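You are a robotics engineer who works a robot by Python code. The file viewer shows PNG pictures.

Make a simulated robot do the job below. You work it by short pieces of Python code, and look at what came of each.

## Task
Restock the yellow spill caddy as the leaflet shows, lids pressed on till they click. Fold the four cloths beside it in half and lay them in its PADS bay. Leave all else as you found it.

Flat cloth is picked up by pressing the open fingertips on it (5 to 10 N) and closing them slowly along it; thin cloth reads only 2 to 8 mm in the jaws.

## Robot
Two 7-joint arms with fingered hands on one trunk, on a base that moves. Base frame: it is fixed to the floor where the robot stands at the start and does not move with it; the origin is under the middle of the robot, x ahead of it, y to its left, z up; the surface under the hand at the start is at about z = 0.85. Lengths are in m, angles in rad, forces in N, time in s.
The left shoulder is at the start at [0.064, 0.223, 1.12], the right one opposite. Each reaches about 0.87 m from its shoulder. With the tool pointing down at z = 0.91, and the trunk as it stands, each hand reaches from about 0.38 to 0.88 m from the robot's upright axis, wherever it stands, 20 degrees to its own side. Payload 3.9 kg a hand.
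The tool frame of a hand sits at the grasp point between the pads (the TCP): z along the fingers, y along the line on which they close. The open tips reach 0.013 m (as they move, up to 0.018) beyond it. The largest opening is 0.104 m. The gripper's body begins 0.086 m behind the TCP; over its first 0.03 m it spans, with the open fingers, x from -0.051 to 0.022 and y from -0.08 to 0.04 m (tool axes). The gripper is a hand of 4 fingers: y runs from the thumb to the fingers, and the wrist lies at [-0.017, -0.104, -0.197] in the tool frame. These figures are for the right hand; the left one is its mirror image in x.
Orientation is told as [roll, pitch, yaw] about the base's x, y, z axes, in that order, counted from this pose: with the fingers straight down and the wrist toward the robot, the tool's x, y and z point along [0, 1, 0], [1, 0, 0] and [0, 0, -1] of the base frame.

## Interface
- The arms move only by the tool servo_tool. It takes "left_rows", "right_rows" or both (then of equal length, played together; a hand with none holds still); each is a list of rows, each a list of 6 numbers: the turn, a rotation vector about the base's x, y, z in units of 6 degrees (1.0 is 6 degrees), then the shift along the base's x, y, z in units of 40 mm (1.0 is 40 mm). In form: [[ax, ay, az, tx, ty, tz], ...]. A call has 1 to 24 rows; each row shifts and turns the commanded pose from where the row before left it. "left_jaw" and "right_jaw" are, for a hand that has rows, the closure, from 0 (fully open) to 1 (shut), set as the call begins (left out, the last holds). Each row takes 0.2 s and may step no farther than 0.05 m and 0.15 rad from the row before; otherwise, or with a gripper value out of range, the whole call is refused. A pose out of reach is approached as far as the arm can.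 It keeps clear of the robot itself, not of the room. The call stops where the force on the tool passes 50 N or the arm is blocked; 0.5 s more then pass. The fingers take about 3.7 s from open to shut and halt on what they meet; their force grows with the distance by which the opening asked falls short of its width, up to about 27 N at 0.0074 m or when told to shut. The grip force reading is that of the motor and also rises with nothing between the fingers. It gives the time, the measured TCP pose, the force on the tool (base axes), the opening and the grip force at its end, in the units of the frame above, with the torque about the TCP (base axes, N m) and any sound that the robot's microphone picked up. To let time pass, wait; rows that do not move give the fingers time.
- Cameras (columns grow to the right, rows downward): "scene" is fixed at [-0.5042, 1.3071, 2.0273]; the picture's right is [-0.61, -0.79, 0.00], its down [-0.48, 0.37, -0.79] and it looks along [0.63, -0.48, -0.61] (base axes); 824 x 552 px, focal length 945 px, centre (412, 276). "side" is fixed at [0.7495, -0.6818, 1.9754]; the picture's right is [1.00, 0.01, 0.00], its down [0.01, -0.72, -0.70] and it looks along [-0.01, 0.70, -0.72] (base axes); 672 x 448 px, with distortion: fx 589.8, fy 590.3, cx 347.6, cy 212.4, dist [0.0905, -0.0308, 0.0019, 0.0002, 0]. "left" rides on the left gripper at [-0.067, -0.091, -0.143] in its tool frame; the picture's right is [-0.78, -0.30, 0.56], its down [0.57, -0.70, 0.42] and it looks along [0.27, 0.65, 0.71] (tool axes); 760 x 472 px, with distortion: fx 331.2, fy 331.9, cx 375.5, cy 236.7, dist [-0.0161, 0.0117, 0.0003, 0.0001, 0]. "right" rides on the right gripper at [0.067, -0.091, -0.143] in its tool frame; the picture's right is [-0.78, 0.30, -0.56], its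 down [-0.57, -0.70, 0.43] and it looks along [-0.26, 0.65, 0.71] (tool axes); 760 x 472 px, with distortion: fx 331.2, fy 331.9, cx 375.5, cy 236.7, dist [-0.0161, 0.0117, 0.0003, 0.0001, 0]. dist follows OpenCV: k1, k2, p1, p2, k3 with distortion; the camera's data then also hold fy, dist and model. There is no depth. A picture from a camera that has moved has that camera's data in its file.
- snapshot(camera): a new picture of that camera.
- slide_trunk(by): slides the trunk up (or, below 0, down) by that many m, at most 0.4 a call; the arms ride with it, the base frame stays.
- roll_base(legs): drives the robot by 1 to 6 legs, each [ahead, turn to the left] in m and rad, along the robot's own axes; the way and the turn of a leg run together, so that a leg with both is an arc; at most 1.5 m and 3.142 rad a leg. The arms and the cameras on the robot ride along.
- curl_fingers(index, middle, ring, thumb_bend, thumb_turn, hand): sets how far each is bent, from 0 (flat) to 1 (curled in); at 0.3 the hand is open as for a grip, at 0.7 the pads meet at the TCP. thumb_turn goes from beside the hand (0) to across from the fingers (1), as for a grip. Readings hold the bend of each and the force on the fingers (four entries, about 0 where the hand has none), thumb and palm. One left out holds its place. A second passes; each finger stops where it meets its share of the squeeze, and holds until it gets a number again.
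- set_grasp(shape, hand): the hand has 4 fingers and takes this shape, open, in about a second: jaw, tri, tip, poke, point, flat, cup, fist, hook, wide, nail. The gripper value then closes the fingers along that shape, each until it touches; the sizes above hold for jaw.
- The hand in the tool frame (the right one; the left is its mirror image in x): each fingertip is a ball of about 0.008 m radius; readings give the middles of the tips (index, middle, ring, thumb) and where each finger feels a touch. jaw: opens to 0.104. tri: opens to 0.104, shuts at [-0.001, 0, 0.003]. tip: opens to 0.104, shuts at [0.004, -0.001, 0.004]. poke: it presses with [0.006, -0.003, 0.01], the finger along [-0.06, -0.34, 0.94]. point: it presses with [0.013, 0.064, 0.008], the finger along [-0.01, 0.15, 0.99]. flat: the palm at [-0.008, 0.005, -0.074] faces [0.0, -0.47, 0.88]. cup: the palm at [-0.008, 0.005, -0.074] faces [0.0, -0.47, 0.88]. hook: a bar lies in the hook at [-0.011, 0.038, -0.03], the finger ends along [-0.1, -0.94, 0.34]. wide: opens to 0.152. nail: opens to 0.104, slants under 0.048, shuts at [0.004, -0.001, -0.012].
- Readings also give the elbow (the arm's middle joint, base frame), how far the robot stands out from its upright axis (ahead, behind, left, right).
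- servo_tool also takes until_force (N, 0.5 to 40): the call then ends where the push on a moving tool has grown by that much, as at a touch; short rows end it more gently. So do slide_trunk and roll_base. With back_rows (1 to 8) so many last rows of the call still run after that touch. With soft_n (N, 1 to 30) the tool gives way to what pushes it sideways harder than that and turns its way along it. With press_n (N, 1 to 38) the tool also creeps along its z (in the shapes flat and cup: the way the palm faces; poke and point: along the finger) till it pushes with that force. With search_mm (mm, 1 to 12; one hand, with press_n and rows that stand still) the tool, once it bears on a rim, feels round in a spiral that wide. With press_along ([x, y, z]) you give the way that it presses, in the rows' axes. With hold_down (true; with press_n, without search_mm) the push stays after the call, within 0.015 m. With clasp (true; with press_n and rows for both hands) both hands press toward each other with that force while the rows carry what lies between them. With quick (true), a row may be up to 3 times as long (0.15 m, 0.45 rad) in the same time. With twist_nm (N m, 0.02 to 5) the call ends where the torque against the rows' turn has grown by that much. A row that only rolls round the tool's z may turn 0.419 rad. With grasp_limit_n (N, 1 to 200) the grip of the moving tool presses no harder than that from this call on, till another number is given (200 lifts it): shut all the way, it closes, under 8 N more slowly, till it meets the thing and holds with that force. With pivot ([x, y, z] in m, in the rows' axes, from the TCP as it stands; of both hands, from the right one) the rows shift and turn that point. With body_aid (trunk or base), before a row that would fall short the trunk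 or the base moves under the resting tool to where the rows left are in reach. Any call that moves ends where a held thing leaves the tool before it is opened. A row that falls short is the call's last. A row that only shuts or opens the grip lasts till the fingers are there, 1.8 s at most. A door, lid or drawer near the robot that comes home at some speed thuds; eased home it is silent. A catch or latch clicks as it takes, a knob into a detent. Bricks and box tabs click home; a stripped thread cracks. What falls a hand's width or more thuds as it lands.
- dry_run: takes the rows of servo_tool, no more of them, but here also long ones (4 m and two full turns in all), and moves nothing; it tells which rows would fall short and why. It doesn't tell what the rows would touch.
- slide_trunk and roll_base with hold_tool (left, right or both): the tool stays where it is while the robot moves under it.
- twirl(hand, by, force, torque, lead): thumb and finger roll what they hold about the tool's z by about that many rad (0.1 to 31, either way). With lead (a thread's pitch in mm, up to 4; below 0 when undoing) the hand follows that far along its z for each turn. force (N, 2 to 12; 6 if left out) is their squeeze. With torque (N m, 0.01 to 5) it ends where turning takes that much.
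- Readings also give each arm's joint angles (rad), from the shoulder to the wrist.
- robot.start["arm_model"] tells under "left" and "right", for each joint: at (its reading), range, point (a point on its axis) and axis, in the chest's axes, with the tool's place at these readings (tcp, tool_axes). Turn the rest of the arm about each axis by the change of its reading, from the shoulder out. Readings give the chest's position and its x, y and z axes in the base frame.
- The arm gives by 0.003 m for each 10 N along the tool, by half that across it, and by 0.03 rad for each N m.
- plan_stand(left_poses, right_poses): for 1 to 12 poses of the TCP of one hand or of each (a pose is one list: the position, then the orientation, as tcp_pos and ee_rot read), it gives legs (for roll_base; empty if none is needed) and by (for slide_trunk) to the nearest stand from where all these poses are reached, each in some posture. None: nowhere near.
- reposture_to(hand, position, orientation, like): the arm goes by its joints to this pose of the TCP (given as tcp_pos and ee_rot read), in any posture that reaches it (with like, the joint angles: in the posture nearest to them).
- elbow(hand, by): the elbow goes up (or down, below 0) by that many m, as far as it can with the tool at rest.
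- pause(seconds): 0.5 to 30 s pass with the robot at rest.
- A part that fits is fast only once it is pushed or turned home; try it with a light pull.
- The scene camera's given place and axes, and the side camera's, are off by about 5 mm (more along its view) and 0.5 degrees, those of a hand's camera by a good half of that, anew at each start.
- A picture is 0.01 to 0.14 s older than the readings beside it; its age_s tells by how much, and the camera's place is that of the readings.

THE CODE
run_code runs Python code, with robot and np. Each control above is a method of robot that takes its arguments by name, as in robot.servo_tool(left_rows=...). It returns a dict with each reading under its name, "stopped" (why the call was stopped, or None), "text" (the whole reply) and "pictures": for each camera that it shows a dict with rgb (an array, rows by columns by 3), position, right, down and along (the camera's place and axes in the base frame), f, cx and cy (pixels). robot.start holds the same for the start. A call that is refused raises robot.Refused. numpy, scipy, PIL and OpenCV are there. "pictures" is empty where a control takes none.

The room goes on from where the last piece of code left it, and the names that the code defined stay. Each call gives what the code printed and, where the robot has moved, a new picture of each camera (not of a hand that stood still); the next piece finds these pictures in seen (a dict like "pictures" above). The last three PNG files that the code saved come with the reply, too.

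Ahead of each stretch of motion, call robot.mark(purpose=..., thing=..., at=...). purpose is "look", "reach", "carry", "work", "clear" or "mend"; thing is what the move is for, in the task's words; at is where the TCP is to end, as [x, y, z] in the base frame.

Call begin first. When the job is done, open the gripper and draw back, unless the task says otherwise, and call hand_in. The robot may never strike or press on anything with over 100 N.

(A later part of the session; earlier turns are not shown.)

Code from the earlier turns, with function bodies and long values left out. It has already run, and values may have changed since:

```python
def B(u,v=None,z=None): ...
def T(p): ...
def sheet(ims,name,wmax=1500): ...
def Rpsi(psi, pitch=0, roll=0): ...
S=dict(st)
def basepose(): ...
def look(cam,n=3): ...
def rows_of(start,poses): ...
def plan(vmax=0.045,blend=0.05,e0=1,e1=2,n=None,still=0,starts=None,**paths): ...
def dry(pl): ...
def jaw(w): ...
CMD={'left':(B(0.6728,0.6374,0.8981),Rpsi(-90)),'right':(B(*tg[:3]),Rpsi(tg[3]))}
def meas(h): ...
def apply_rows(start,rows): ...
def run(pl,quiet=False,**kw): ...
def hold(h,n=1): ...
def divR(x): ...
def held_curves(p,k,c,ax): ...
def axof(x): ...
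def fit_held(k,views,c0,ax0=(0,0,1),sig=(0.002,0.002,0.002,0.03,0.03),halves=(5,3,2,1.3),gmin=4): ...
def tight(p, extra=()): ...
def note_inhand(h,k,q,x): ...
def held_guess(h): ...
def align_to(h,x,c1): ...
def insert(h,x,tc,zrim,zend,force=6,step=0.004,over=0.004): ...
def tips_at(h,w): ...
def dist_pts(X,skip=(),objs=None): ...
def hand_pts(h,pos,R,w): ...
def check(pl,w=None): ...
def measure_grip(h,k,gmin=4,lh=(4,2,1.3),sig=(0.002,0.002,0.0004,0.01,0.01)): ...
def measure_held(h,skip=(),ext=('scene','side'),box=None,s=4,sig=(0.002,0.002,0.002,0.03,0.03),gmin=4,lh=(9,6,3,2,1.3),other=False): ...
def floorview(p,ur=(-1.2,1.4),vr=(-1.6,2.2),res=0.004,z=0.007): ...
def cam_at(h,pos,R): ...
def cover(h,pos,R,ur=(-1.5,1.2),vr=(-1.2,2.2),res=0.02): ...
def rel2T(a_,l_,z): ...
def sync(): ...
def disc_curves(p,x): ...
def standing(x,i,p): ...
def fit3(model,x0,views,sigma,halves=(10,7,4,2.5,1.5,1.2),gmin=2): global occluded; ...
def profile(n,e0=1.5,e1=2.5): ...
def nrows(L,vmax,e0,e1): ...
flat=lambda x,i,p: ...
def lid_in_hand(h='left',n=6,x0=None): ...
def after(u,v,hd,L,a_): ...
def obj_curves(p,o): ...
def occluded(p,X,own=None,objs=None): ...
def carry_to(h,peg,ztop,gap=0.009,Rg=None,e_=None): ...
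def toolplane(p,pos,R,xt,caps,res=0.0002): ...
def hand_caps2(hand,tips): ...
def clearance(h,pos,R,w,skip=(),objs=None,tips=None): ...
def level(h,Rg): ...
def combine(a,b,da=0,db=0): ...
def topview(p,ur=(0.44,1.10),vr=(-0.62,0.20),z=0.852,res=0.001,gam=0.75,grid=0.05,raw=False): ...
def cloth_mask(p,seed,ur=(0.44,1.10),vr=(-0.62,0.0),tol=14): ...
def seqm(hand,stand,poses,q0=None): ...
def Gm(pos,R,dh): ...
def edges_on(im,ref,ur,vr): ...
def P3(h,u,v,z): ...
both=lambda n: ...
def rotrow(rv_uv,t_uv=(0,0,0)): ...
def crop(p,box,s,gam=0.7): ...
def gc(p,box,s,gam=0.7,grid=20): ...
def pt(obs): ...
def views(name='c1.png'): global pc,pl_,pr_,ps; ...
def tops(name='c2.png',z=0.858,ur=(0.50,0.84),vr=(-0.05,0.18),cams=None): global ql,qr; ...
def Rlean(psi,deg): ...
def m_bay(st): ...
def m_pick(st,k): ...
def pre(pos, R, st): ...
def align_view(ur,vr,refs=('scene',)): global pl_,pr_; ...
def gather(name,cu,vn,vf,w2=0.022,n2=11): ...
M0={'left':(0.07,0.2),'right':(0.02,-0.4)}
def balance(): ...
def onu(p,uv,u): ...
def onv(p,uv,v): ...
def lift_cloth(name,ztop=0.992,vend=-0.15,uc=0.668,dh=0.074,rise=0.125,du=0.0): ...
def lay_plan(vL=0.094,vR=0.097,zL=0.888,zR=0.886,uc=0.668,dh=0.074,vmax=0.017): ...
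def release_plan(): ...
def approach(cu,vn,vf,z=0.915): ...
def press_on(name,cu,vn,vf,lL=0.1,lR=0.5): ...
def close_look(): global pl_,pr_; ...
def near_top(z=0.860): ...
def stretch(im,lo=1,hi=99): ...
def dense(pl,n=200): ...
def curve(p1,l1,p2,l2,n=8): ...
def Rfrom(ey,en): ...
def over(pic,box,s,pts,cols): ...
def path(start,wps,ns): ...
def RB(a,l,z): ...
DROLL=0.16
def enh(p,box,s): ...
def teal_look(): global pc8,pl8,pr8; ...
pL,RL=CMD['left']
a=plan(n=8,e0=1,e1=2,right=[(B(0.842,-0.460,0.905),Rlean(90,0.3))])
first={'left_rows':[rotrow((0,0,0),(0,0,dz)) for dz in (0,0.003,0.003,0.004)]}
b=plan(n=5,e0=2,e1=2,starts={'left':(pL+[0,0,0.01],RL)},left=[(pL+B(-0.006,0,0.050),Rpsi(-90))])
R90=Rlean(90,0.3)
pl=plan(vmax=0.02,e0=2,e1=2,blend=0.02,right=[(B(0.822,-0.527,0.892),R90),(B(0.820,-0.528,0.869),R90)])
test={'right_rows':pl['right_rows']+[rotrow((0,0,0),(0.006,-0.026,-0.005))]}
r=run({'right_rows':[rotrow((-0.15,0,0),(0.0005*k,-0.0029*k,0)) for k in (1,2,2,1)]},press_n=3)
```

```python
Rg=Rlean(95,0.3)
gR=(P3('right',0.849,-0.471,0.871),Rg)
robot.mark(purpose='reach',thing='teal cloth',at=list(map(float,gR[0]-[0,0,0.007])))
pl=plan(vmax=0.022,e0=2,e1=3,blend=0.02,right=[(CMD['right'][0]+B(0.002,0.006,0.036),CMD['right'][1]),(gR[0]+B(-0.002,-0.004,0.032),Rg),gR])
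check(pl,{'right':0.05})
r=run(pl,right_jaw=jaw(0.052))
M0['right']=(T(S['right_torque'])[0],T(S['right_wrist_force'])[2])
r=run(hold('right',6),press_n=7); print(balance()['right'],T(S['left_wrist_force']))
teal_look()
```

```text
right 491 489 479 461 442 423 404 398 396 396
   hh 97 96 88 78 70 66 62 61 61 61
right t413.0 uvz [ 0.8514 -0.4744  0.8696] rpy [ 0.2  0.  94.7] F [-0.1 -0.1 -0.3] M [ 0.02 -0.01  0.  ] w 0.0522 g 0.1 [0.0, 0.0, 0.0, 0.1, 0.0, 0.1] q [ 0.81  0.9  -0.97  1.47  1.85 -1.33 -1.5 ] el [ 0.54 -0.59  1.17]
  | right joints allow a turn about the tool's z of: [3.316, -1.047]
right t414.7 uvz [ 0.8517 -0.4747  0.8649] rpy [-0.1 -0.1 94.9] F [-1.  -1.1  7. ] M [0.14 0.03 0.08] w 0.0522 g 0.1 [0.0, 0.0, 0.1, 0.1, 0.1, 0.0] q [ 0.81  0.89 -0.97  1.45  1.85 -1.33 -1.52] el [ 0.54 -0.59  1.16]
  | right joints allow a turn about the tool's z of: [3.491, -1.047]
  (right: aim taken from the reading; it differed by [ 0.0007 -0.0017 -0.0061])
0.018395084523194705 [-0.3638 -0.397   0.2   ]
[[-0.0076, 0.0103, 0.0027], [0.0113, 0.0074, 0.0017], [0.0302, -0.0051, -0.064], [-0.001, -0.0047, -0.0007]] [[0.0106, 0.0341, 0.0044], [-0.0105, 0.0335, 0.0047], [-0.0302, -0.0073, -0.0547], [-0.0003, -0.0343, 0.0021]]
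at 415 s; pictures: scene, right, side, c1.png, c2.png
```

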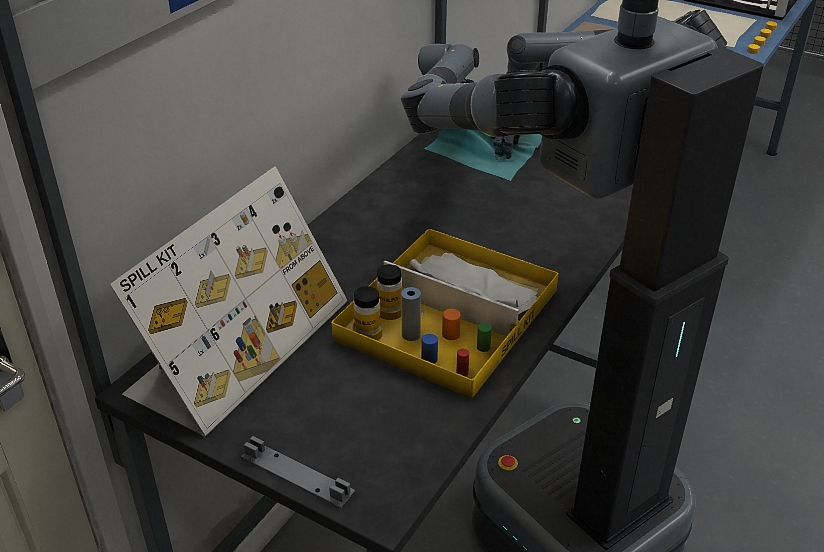

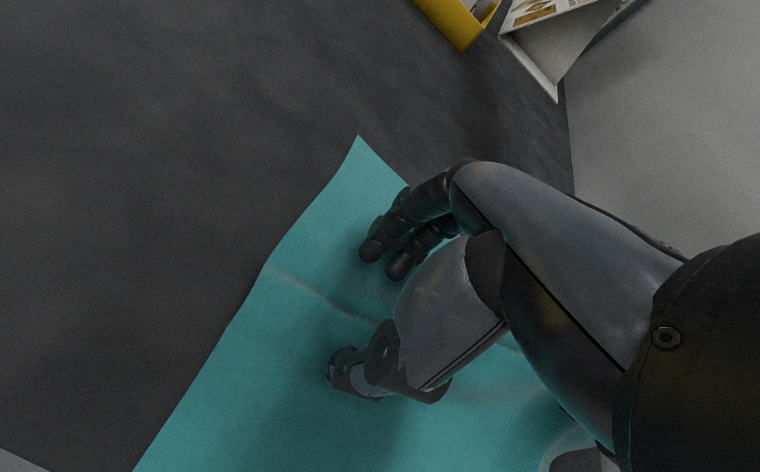

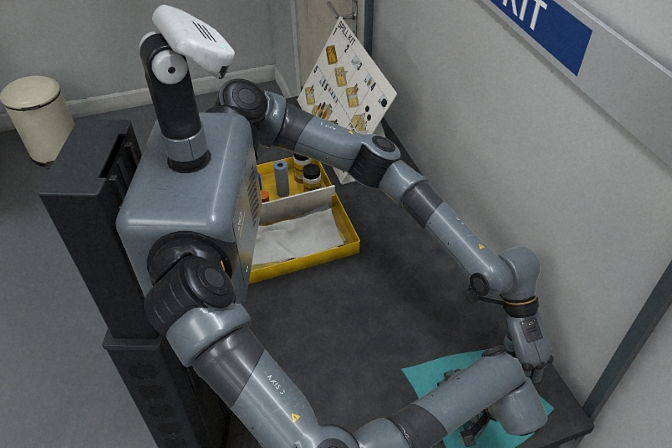

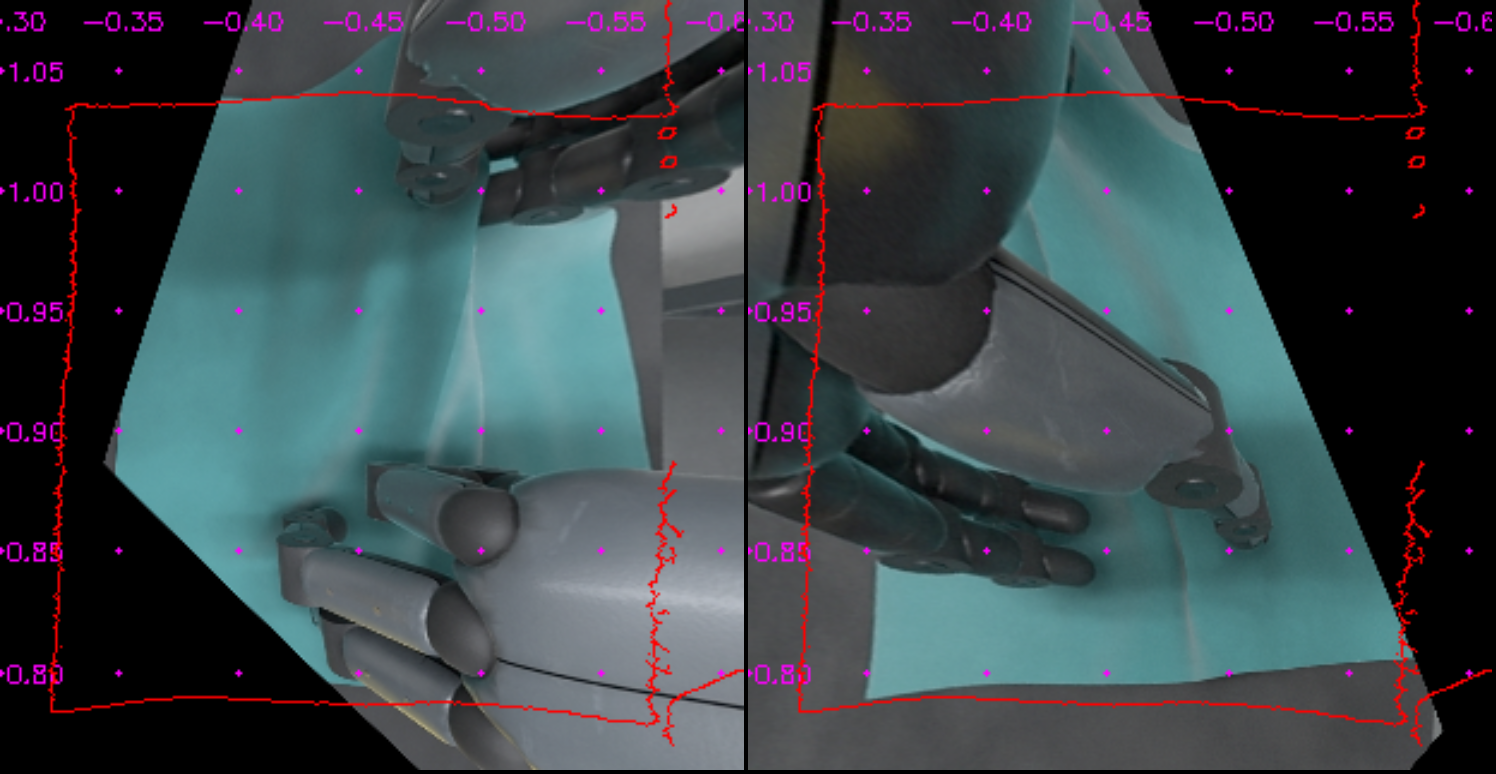

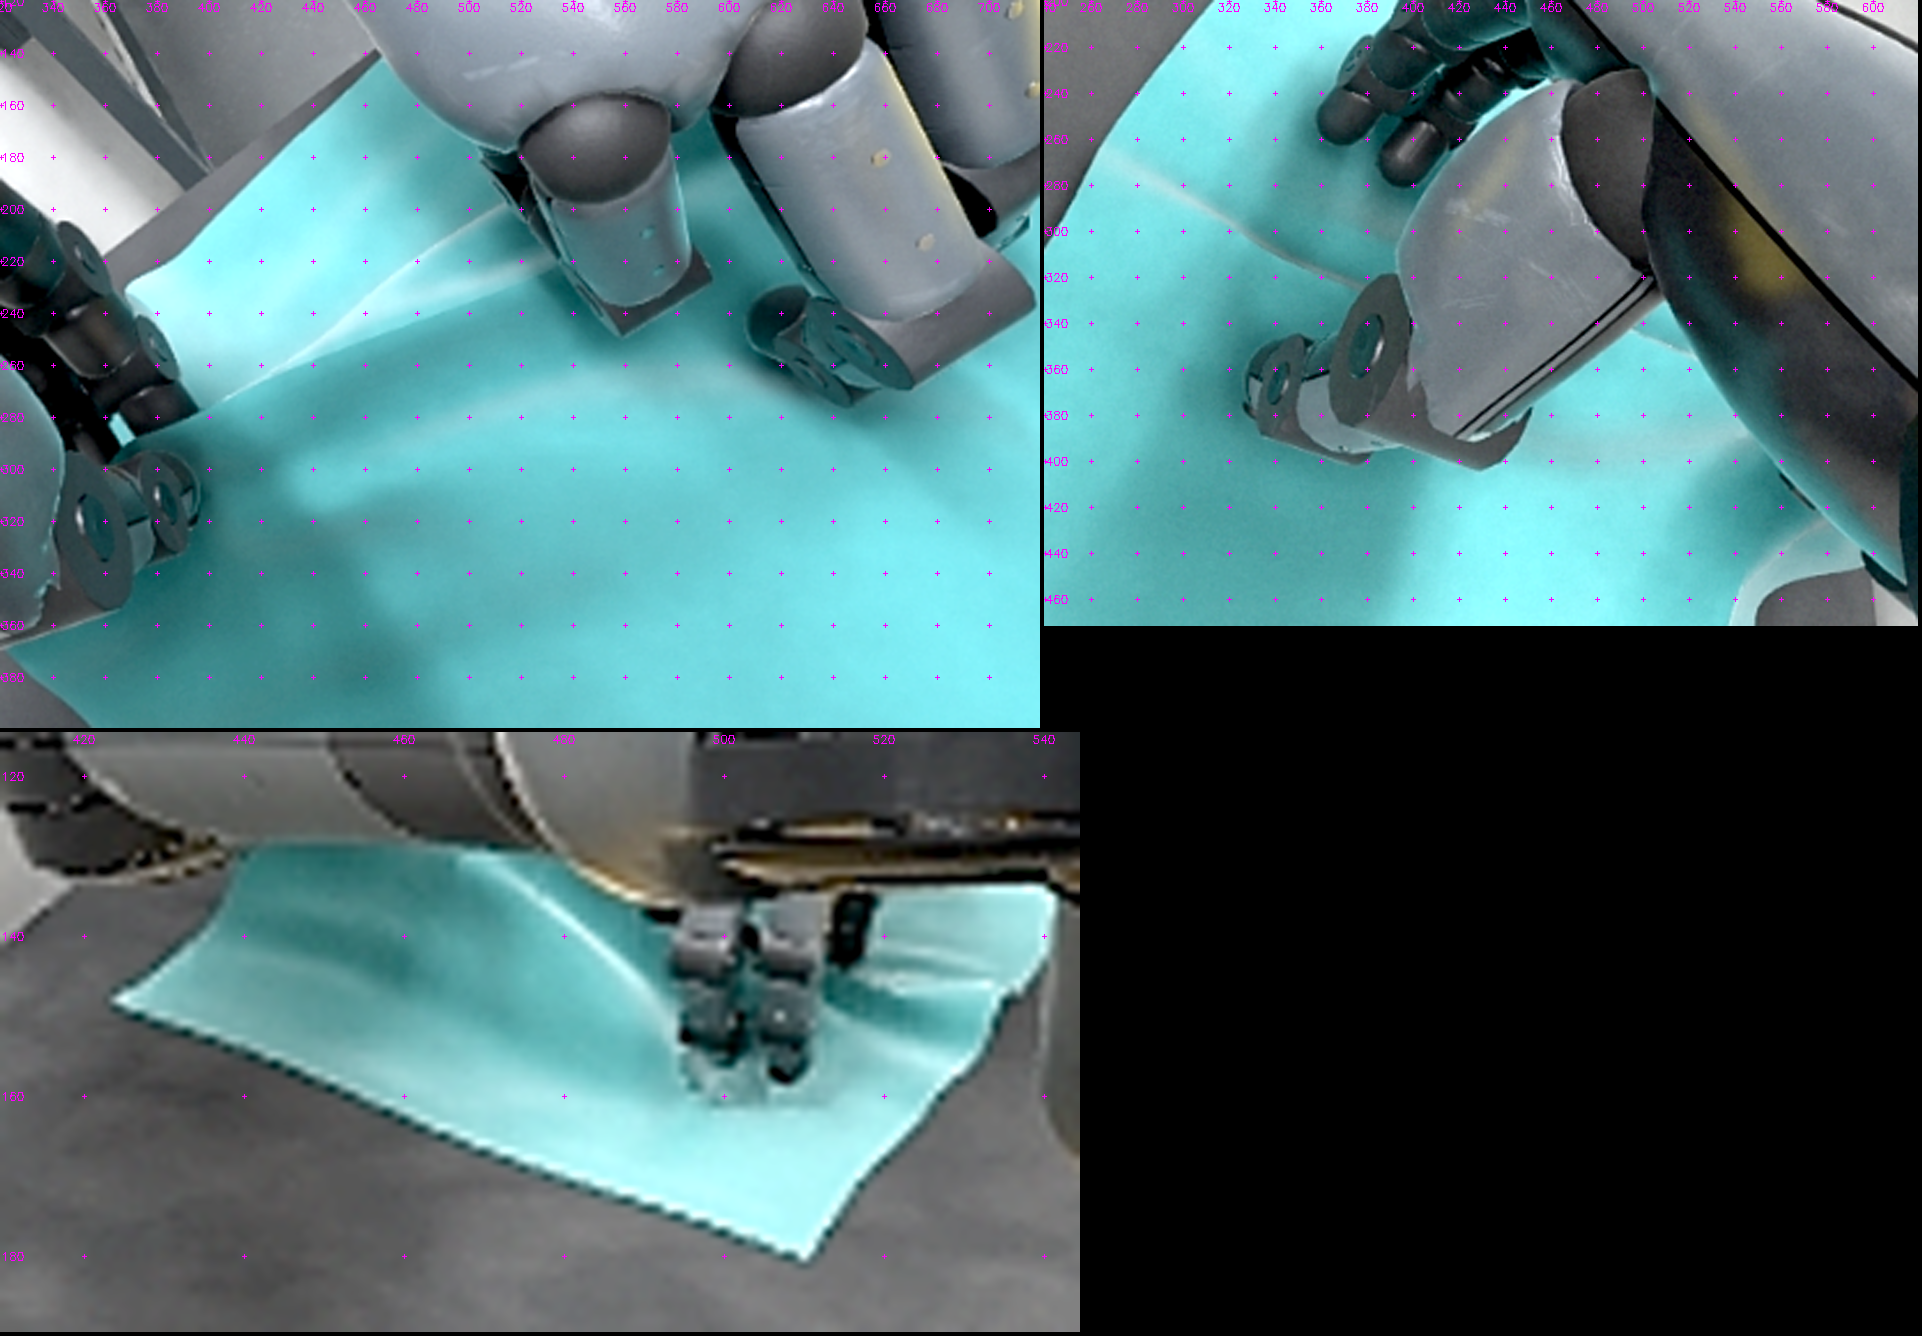

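```python
robot.mark(purpose='work',thing='teal cloth',at=list(map(float,CMD['right'][0])))
r=run({'right_rows':[rotrow((0.15,0,0),(0,-0.0003,0))]+[rotrow((0,0,0),(0,-0.0004,0))]*6},press_n=7,right_jaw=jaw(0.02),grasp_limit_n=10)
teal_look()
pr8=look('right',12)
sheet([enh(pr8,(255,215,420,380),6)],'c3.png',1950)
```

```text
right t416.6 uvz [ 0.8512 -0.4743  0.8653] rpy [-0.2 -0.6 94.9] F [-0.9  3.8  8.6] M [ 0.17  0.08 -0.03] w 0.0135 g 2.1 [1.9, 0.0, 0.0, 0.1, 0.0, 0.0] q [ 0.81  0.89 -0.96  1.45  1.86 -1.34 -1.53] el [ 0.54 -0.59  1.16]
  | right joints allow a turn about the tool's z of: [3.491, -1.047]
  (right: aim taken from the reading; it differed by [-0.0005  0.0031  0.0004])
[[-0.0076, 0.0103, 0.0027], [0.0113, 0.0074, 0.0017], [0.0302, -0.0051, -0.064], [-0.001, -0.0047, -0.0007]] [[0.0079, 0.0141, 0.0037], [-0.011, 0.0111, 0.0035], [-0.0305, -0.0064, -0.0635], [0.0016, -0.0125, 0.0014]]
at 417 s; pictures: scene, right, side, c1.png, c2.png, c3.png
```

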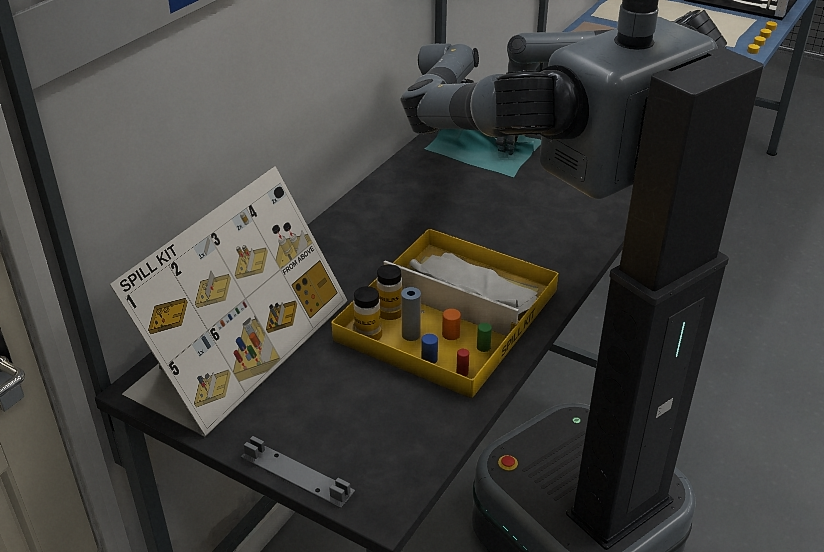

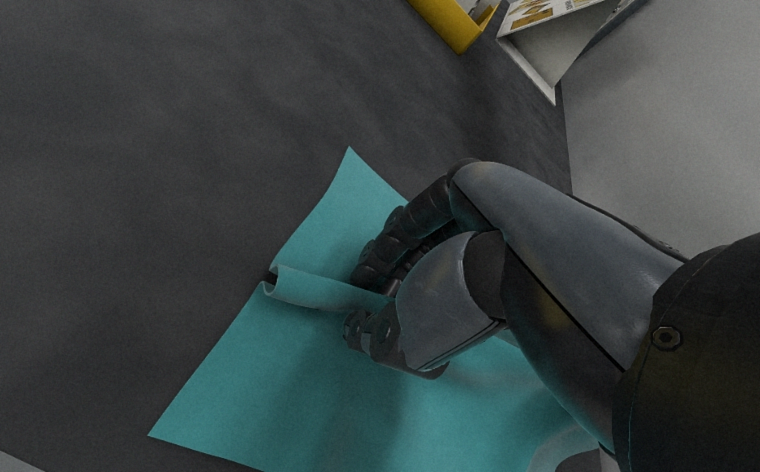

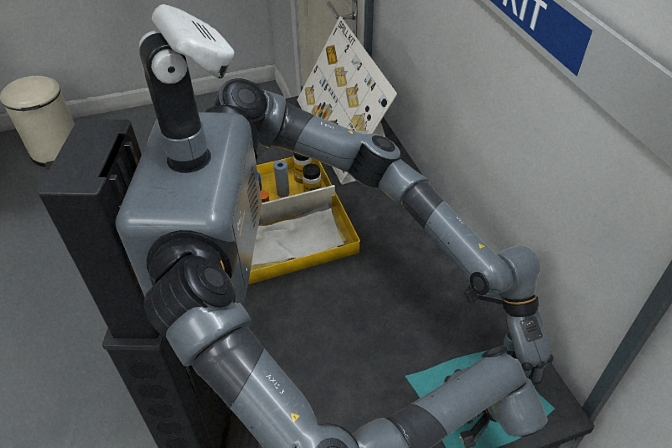

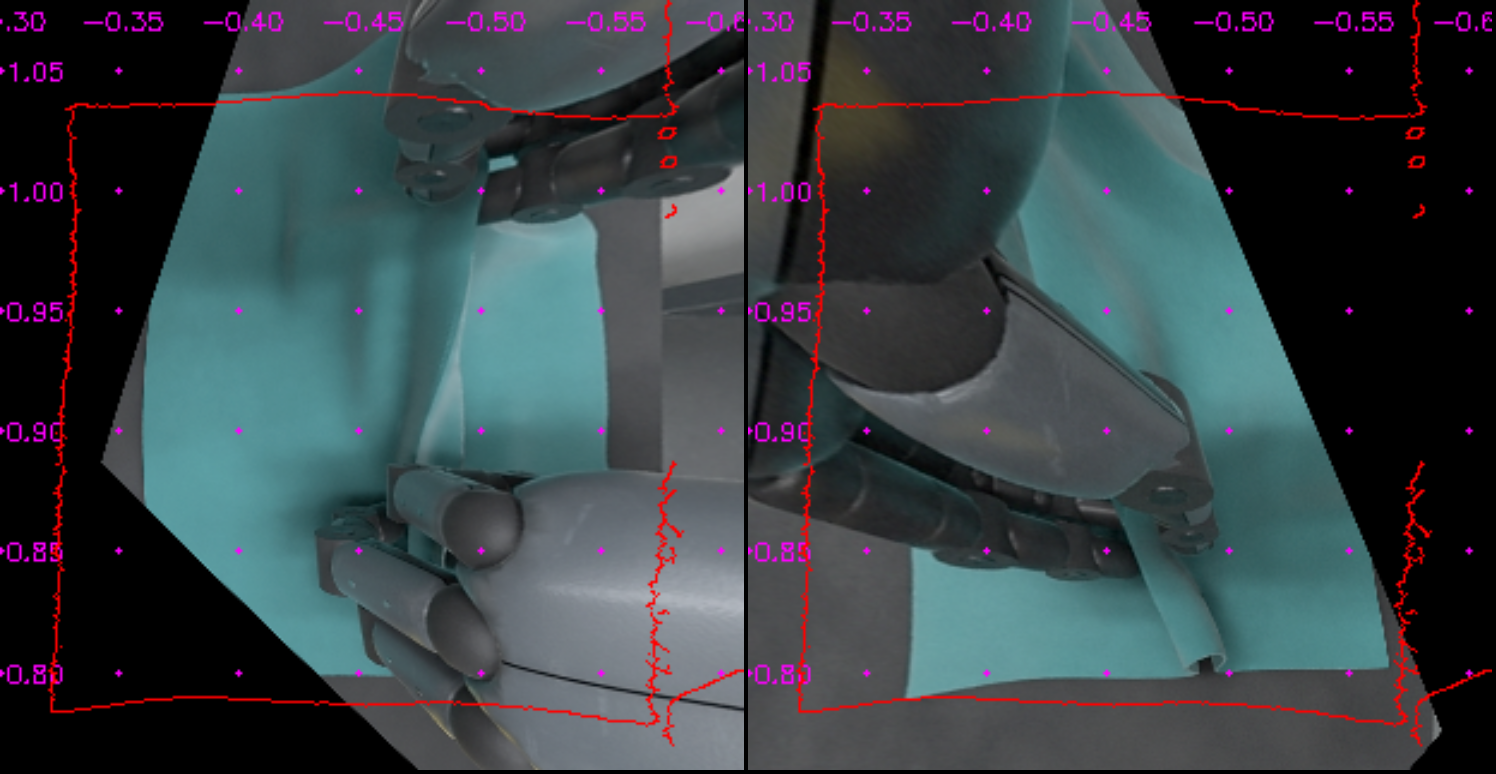

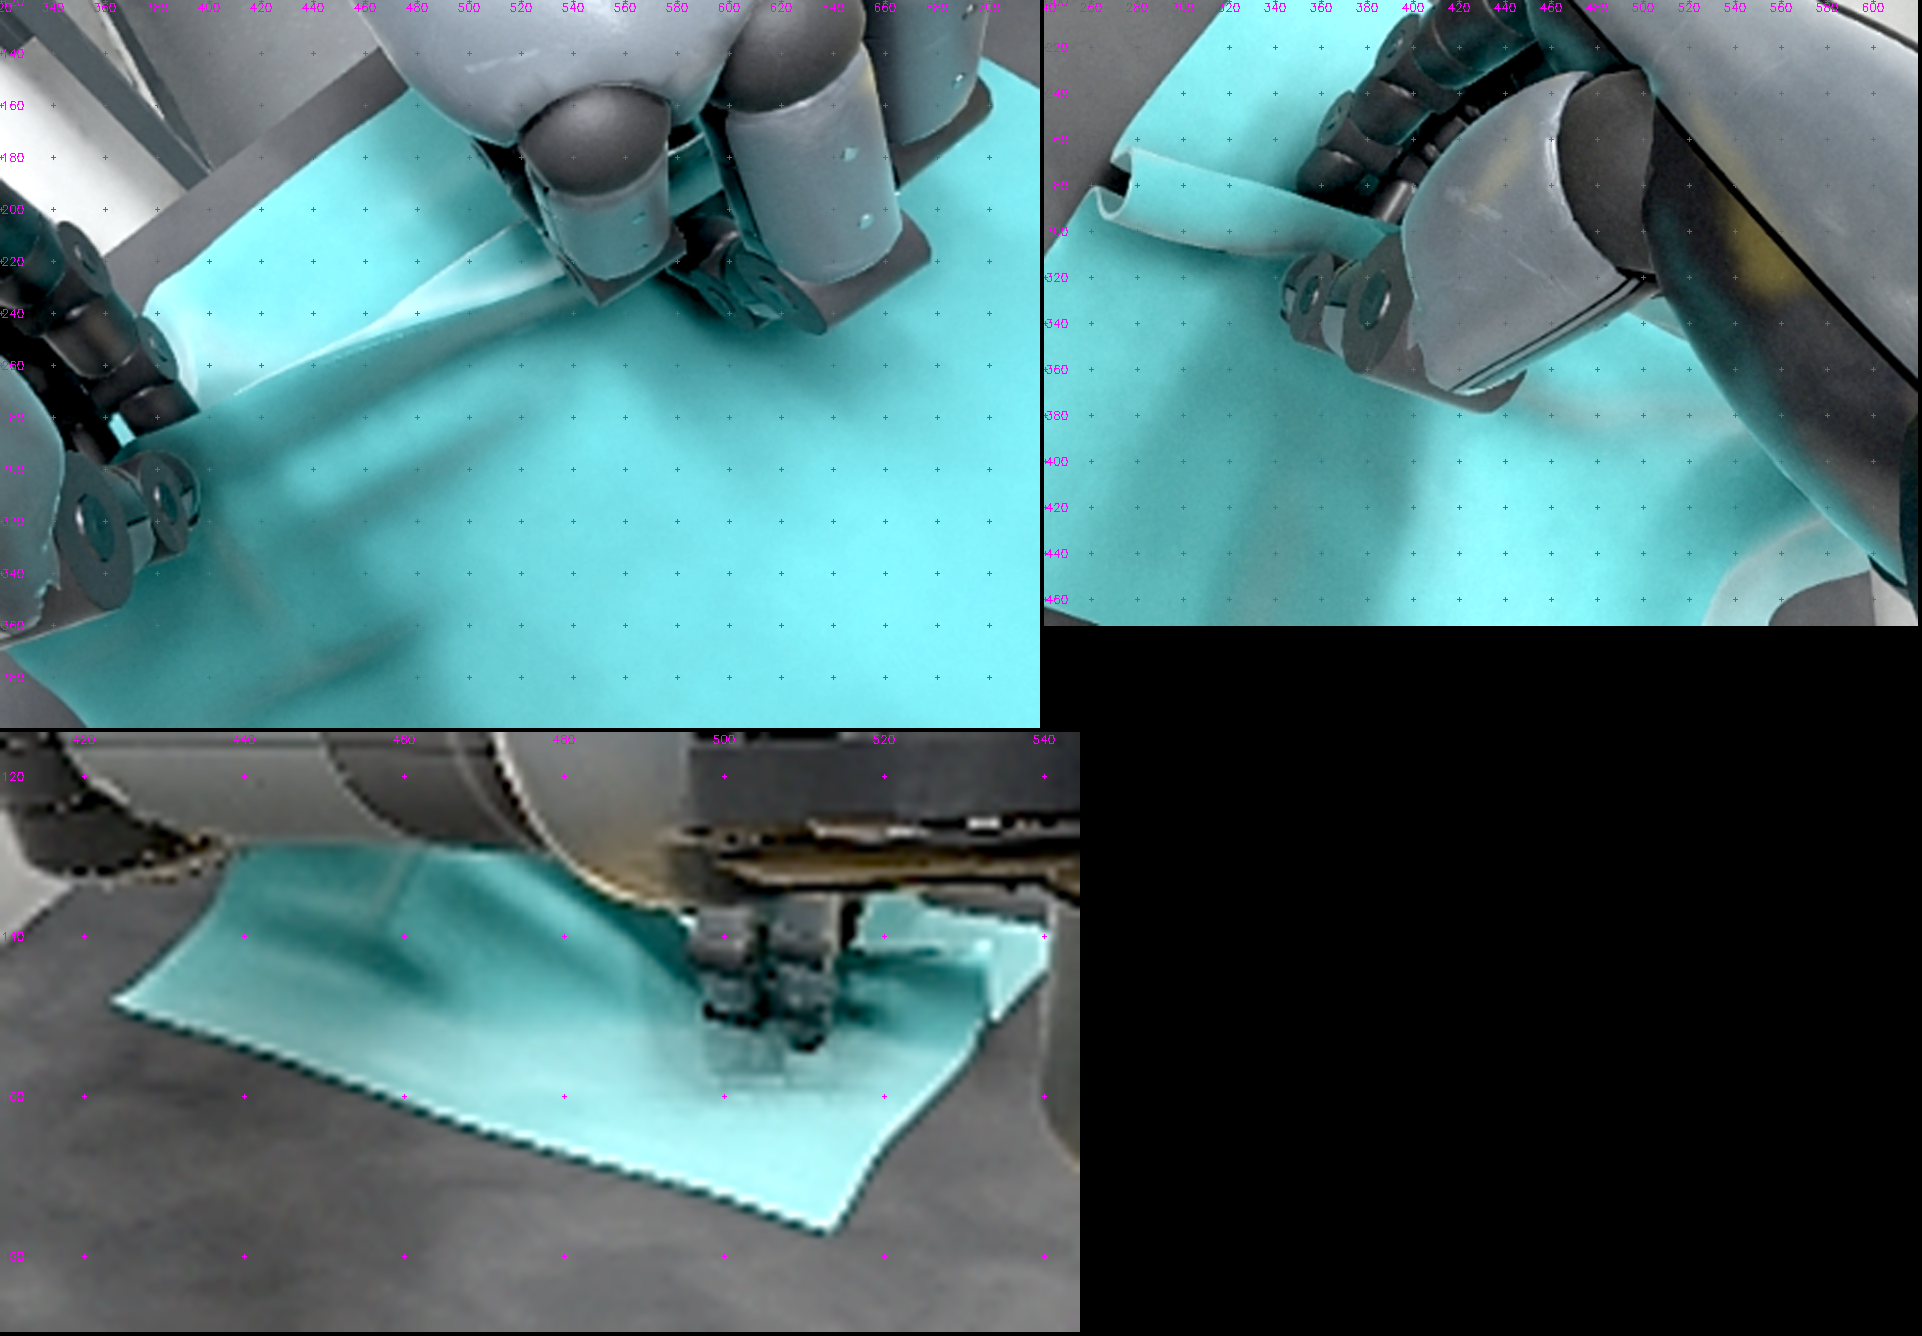

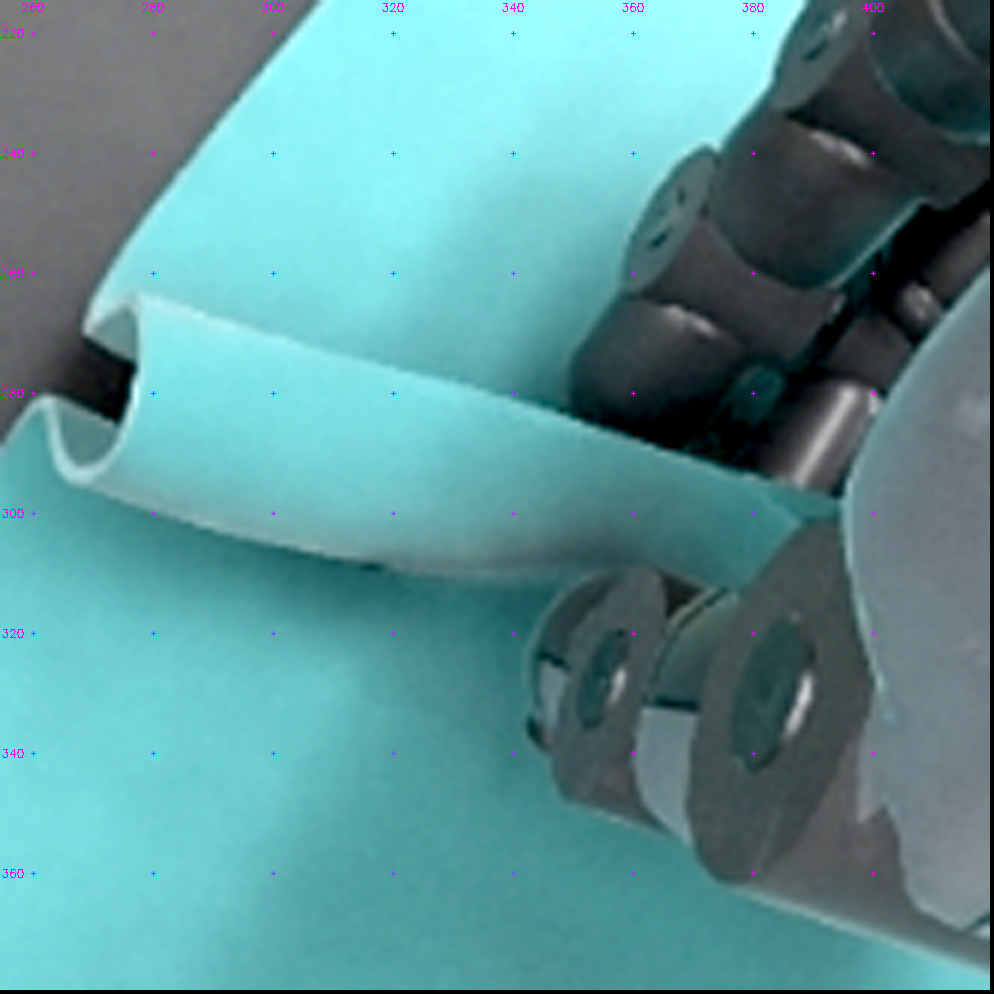

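```python
r=run(hold('right',4),right_jaw=1.0,grasp_limit_n=10)
print(S['right_fingertips'])
ub,vb,hd,zc=basepose(); stB=(ub-DROLL*np.cos(np.radians(hd)),vb-DROLL*np.sin(np.radians(hd)),hd,zc)
eL=pre(B(0.743,-0.140,1.002),Rpsi(-90),stB); eR=pre(B(0.6035,-0.145,0.997),Rpsi(90),stB)
pR,RR=CMD['right']; pL,RL=CMD['left']
wr=[(pR+B(0,0,0.010),RR),(B(0.842,-0.466,0.935),Rpsi(93)),(B(0.826,-0.445,0.992),Rpsi(91)),(B(0.790,-0.335,0.999),Rpsi(90)),eR]
wl=[(pL+B(0,0,0.002),RL),(B(0.9805,-0.452,0.950),Rpsi(-90)),(B(0.965,-0.437,0.998),Rpsi(-90)),(B(0.929,-0.330,1.004),Rpsi(-90)),eL]
ns=(3,4,4,5,6)
PR=path(CMD['right'],wr,ns); PL=path(CMD['left'],wl,ns)
print([round(float(np.linalg.norm(a_[0]-b_[0])),3) for a_,b_ in zip(PR,PL)])
pl={'left_rows':rows_of(CMD['left'],PL),'right_rows':rows_of(CMD['right'],PR)}
print(max(np.linalg.norm(x_[3:]) for x_ in pl['left_rows'])*0.04)
check(pl); r=dry(pl); close_look()
```

```text
right t418.1 uvz [ 0.851  -0.4736  0.8651] rpy [-0.1 -0.6 94.9] F [-1.7  5.1  9. ] M [ 0.15  0.09 -0.02] w 0.0051 g 10.5 [1.1, 0.1, 0.0, 0.0, 0.0, 0.1] q [ 0.81  0.89 -0.96  1.45  1.86 -1.34 -1.53] el [ 0.54 -0.59  1.16]
  | right joints allow a turn about the tool's z of: [3.491, -1.047]
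[[0.0077, 0.0083, 0.0043], [-0.0119, 0.0064, 0.003], [-0.0306, -0.0034, -0.0644], [0.0017, -0.0073, 0.0004]]
[0.141, 0.14, 0.139, 0.139, 0.139, 0.139, 0.14, 0.14, 0.14, 0.14, 0.139, 0.139, 0.139, 0.139, 0.139, 0.139, 0.139, 0.139, 0.139, 0.14, 0.14, 0.14]
0.029575936118558667
   left 364 364 365 367 370 375 380 385 389 392 391 382 366 347 328 312 295 269 242 220 205 199
   right 404 404 404 404 403 402 401 401 401 399 394 382 363 340 316 294 272 247 223 203 189 183
   hh 62 61 61 61 61 63 64 66 65 64 62 61 60 60 60 60 59 59 60 60 60 60
DRY {'left_rows': 22, 'right_rows': 22} every row is in reach
left fingertips at the last pose, as now bent (base frame): [[0.9, 0.116, 0.999], [0.917, 0.124, 1.0], [0.93, 0.143, 1.066], [0.902, 0.131, 1.002]]
right fingertips at the last pose, as now bent (base frame): [[0.766, 0.077, 0.988], [0.785, 0.081, 0.989], [0.806, 0.079, 1.056], [0.778, 0.065, 0.991]]
[[-0.0076, 0.0103, 0.0027], [0.0113, 0.0074, 0.0017], [0.0302, -0.0051, -0.064], [-0.001, -0.0047, -0.0007]] [[0.0077, 0.0083, 0.0043], [-0.0119, 0.0064, 0.003], [-0.0306, -0.0034, -0.0644], [0.0017, -0.0073, 0.0004]]
at 418 s; pictures: scene, right, side, c1.png
```

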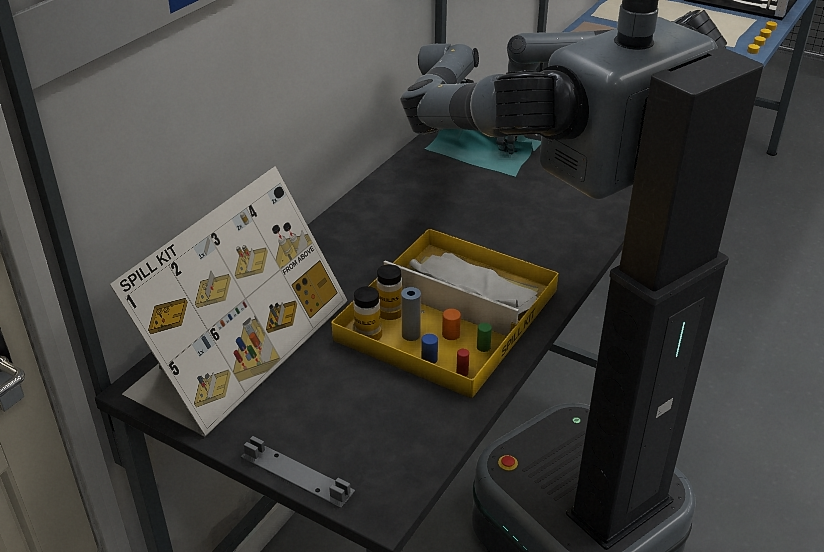

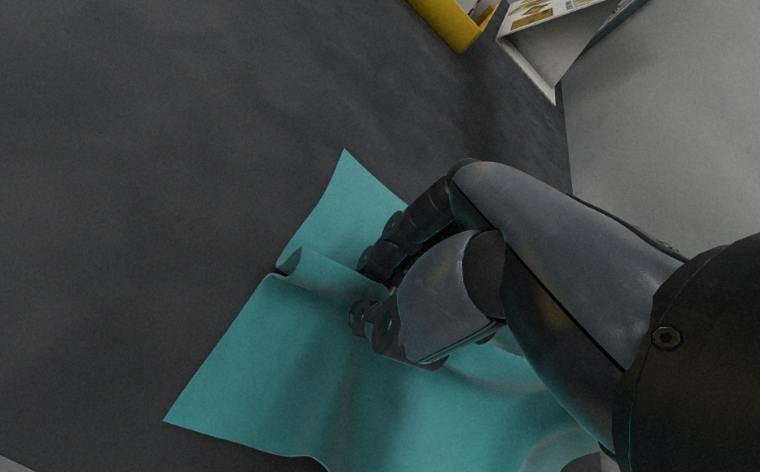

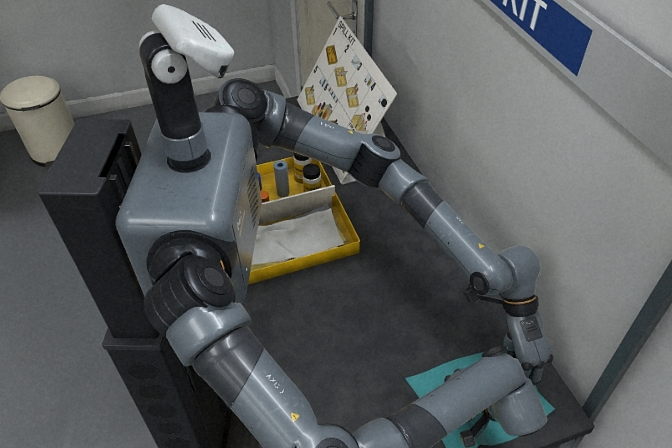

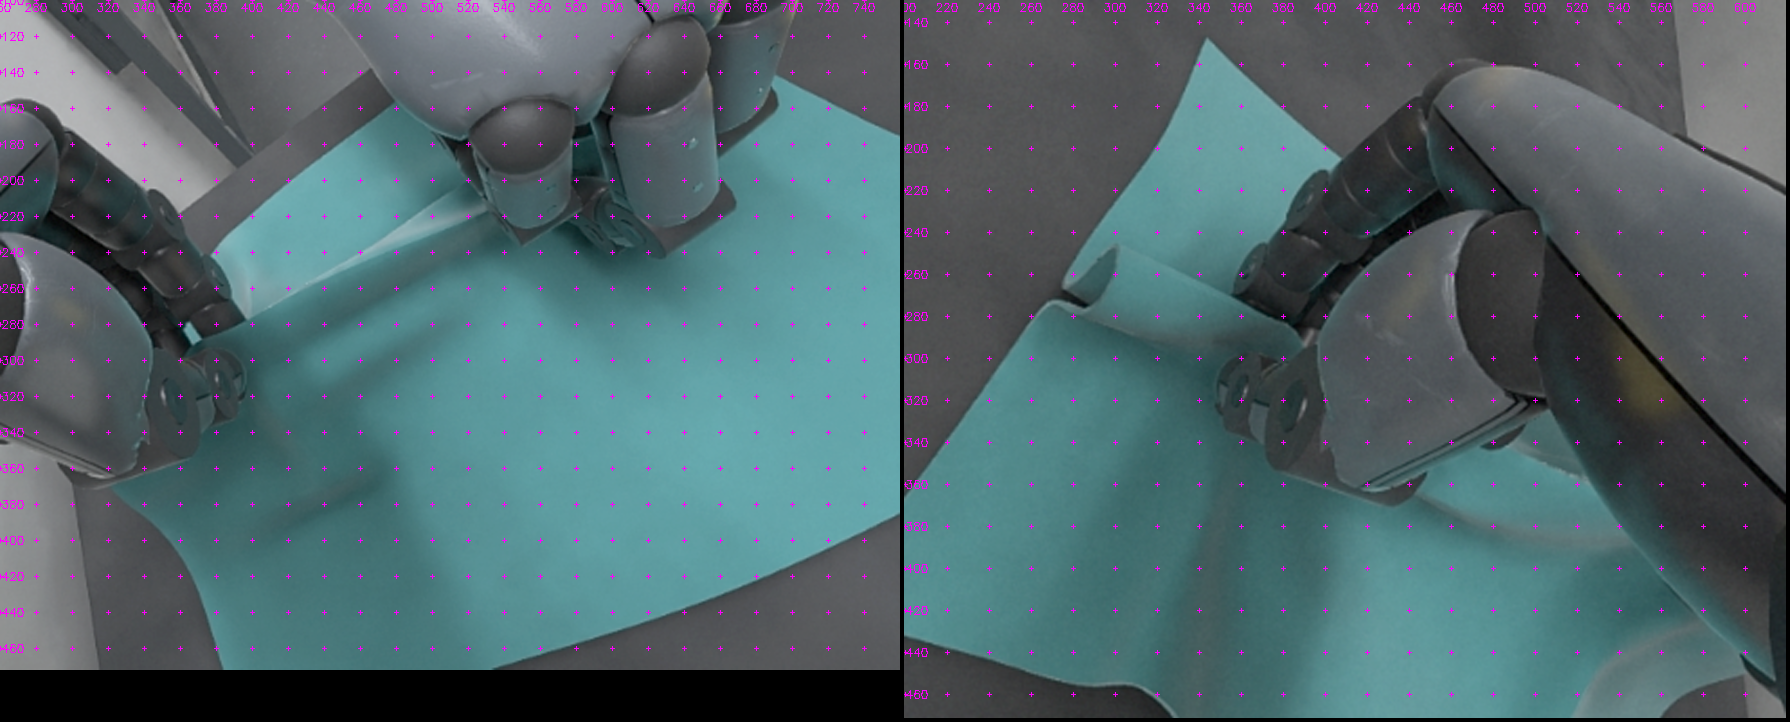

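```python
print({k:len(v) for k,v in pl.items()} if isinstance(pl,dict) else type(pl))
print(eL,eR,DROLL)
print(basepose())
```

```text
{'left_rows': 22, 'right_rows': 22}
(array([0.9045, 0.1286, 1.002 ]), array([[ 0.9354,  0.3535,  0.    ],
       [ 0.3535, -0.9354,  0.    ],
       [ 0.    ,  0.    , -1.    ]])) (array([0.7758, 0.0746, 0.997 ]), array([[-0.9354, -0.3535,  0.    ],
       [-0.3535,  0.9354,  0.    ],
       [ 0.    ,  0.    , -1.    ]])) 0.16
(np.float64(0.43256349068596583), np.float64(-0.11588113101610789), np.float64(-21.788619810748564), 1.2706)
at 418 s; pictures: none, as the robot has not moved
```

```python
for h in ('left','right'):
    print(h, T(CMD[h][0]), T(meas(h)[0]))
    for i in range(22):
        p,R=apply_rows(CMD[h],pl[h+'_rows'][:i+1]); print('  ',i,T(p).round(4))
views()
```

```text
left [ 0.9845 -0.452   0.907 ] [ 0.9835 -0.4517  0.9079]
   0 [ 0.9845 -0.452   0.9073]
   1 [ 0.9845 -0.452   0.9079]
   2 [ 0.9845 -0.452   0.909 ]
   3 [ 0.9841 -0.4521  0.914 ]
   4 [ 0.9832 -0.4523  0.9246]
   5 [ 0.9819 -0.4523  0.9376]
   6 [ 0.9805 -0.452   0.95  ]
   7 [ 0.9783 -0.4505  0.9633]
   8 [ 0.9747 -0.4472  0.9784]
   9 [ 0.9702 -0.4426  0.9913]
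   10 [ 0.965 -0.437  0.998]
   11 [ 0.9588 -0.4255  1.0001]
   12 [ 0.9516 -0.4054  1.0017]
   13 [ 0.9439 -0.3803  1.003 ]
   14 [ 0.9362 -0.354   1.0037]
   15 [ 0.929 -0.33   1.004]
   16 [ 0.9216 -0.3053  1.0039]
   17 [ 0.9133 -0.277   1.0035]
   18 [ 0.9052 -0.2485  1.003 ]
   19 [ 0.8983 -0.2237  1.0025]
   20 [ 0.8934 -0.2061  1.0021]
   21 [ 0.8916 -0.1994  1.002 ]
right [ 0.8512 -0.4743  0.8653] [ 0.851  -0.4736  0.8651]
   0 [ 0.8512 -0.4743  0.8667]
   1 [ 0.8512 -0.4743  0.8704]
   2 [ 0.8512 -0.4743  0.8753]
   3 [ 0.8503 -0.4736  0.8849]
   4 [ 0.8481 -0.4716  0.9005]
   5 [ 0.8451 -0.469   0.9185]
   6 [ 0.842 -0.466  0.935]
   7 [ 0.8389 -0.4626  0.9516]
   8 [ 0.8352 -0.4581  0.9695]
   9 [ 0.831  -0.4523  0.9843]
   10 [ 0.826 -0.445  0.992]
   11 [ 0.8199 -0.4318  0.9944]
   12 [ 0.8127 -0.4109  0.9964]
   13 [ 0.8049 -0.3856  0.9978]
   14 [ 0.7972 -0.3591  0.9987]
   15 [ 0.79  -0.335  0.999]
   16 [ 0.7825 -0.3101  0.9989]
   17 [ 0.7742 -0.2817  0.9985]
   18 [ 0.766  -0.2533  0.998 ]
   19 [ 0.7589 -0.2285  0.9975]
   20 [ 0.7539 -0.211   0.9971]
   21 [ 0.7521 -0.2044  0.997 ]
at 418 s; pictures: c1.png
```

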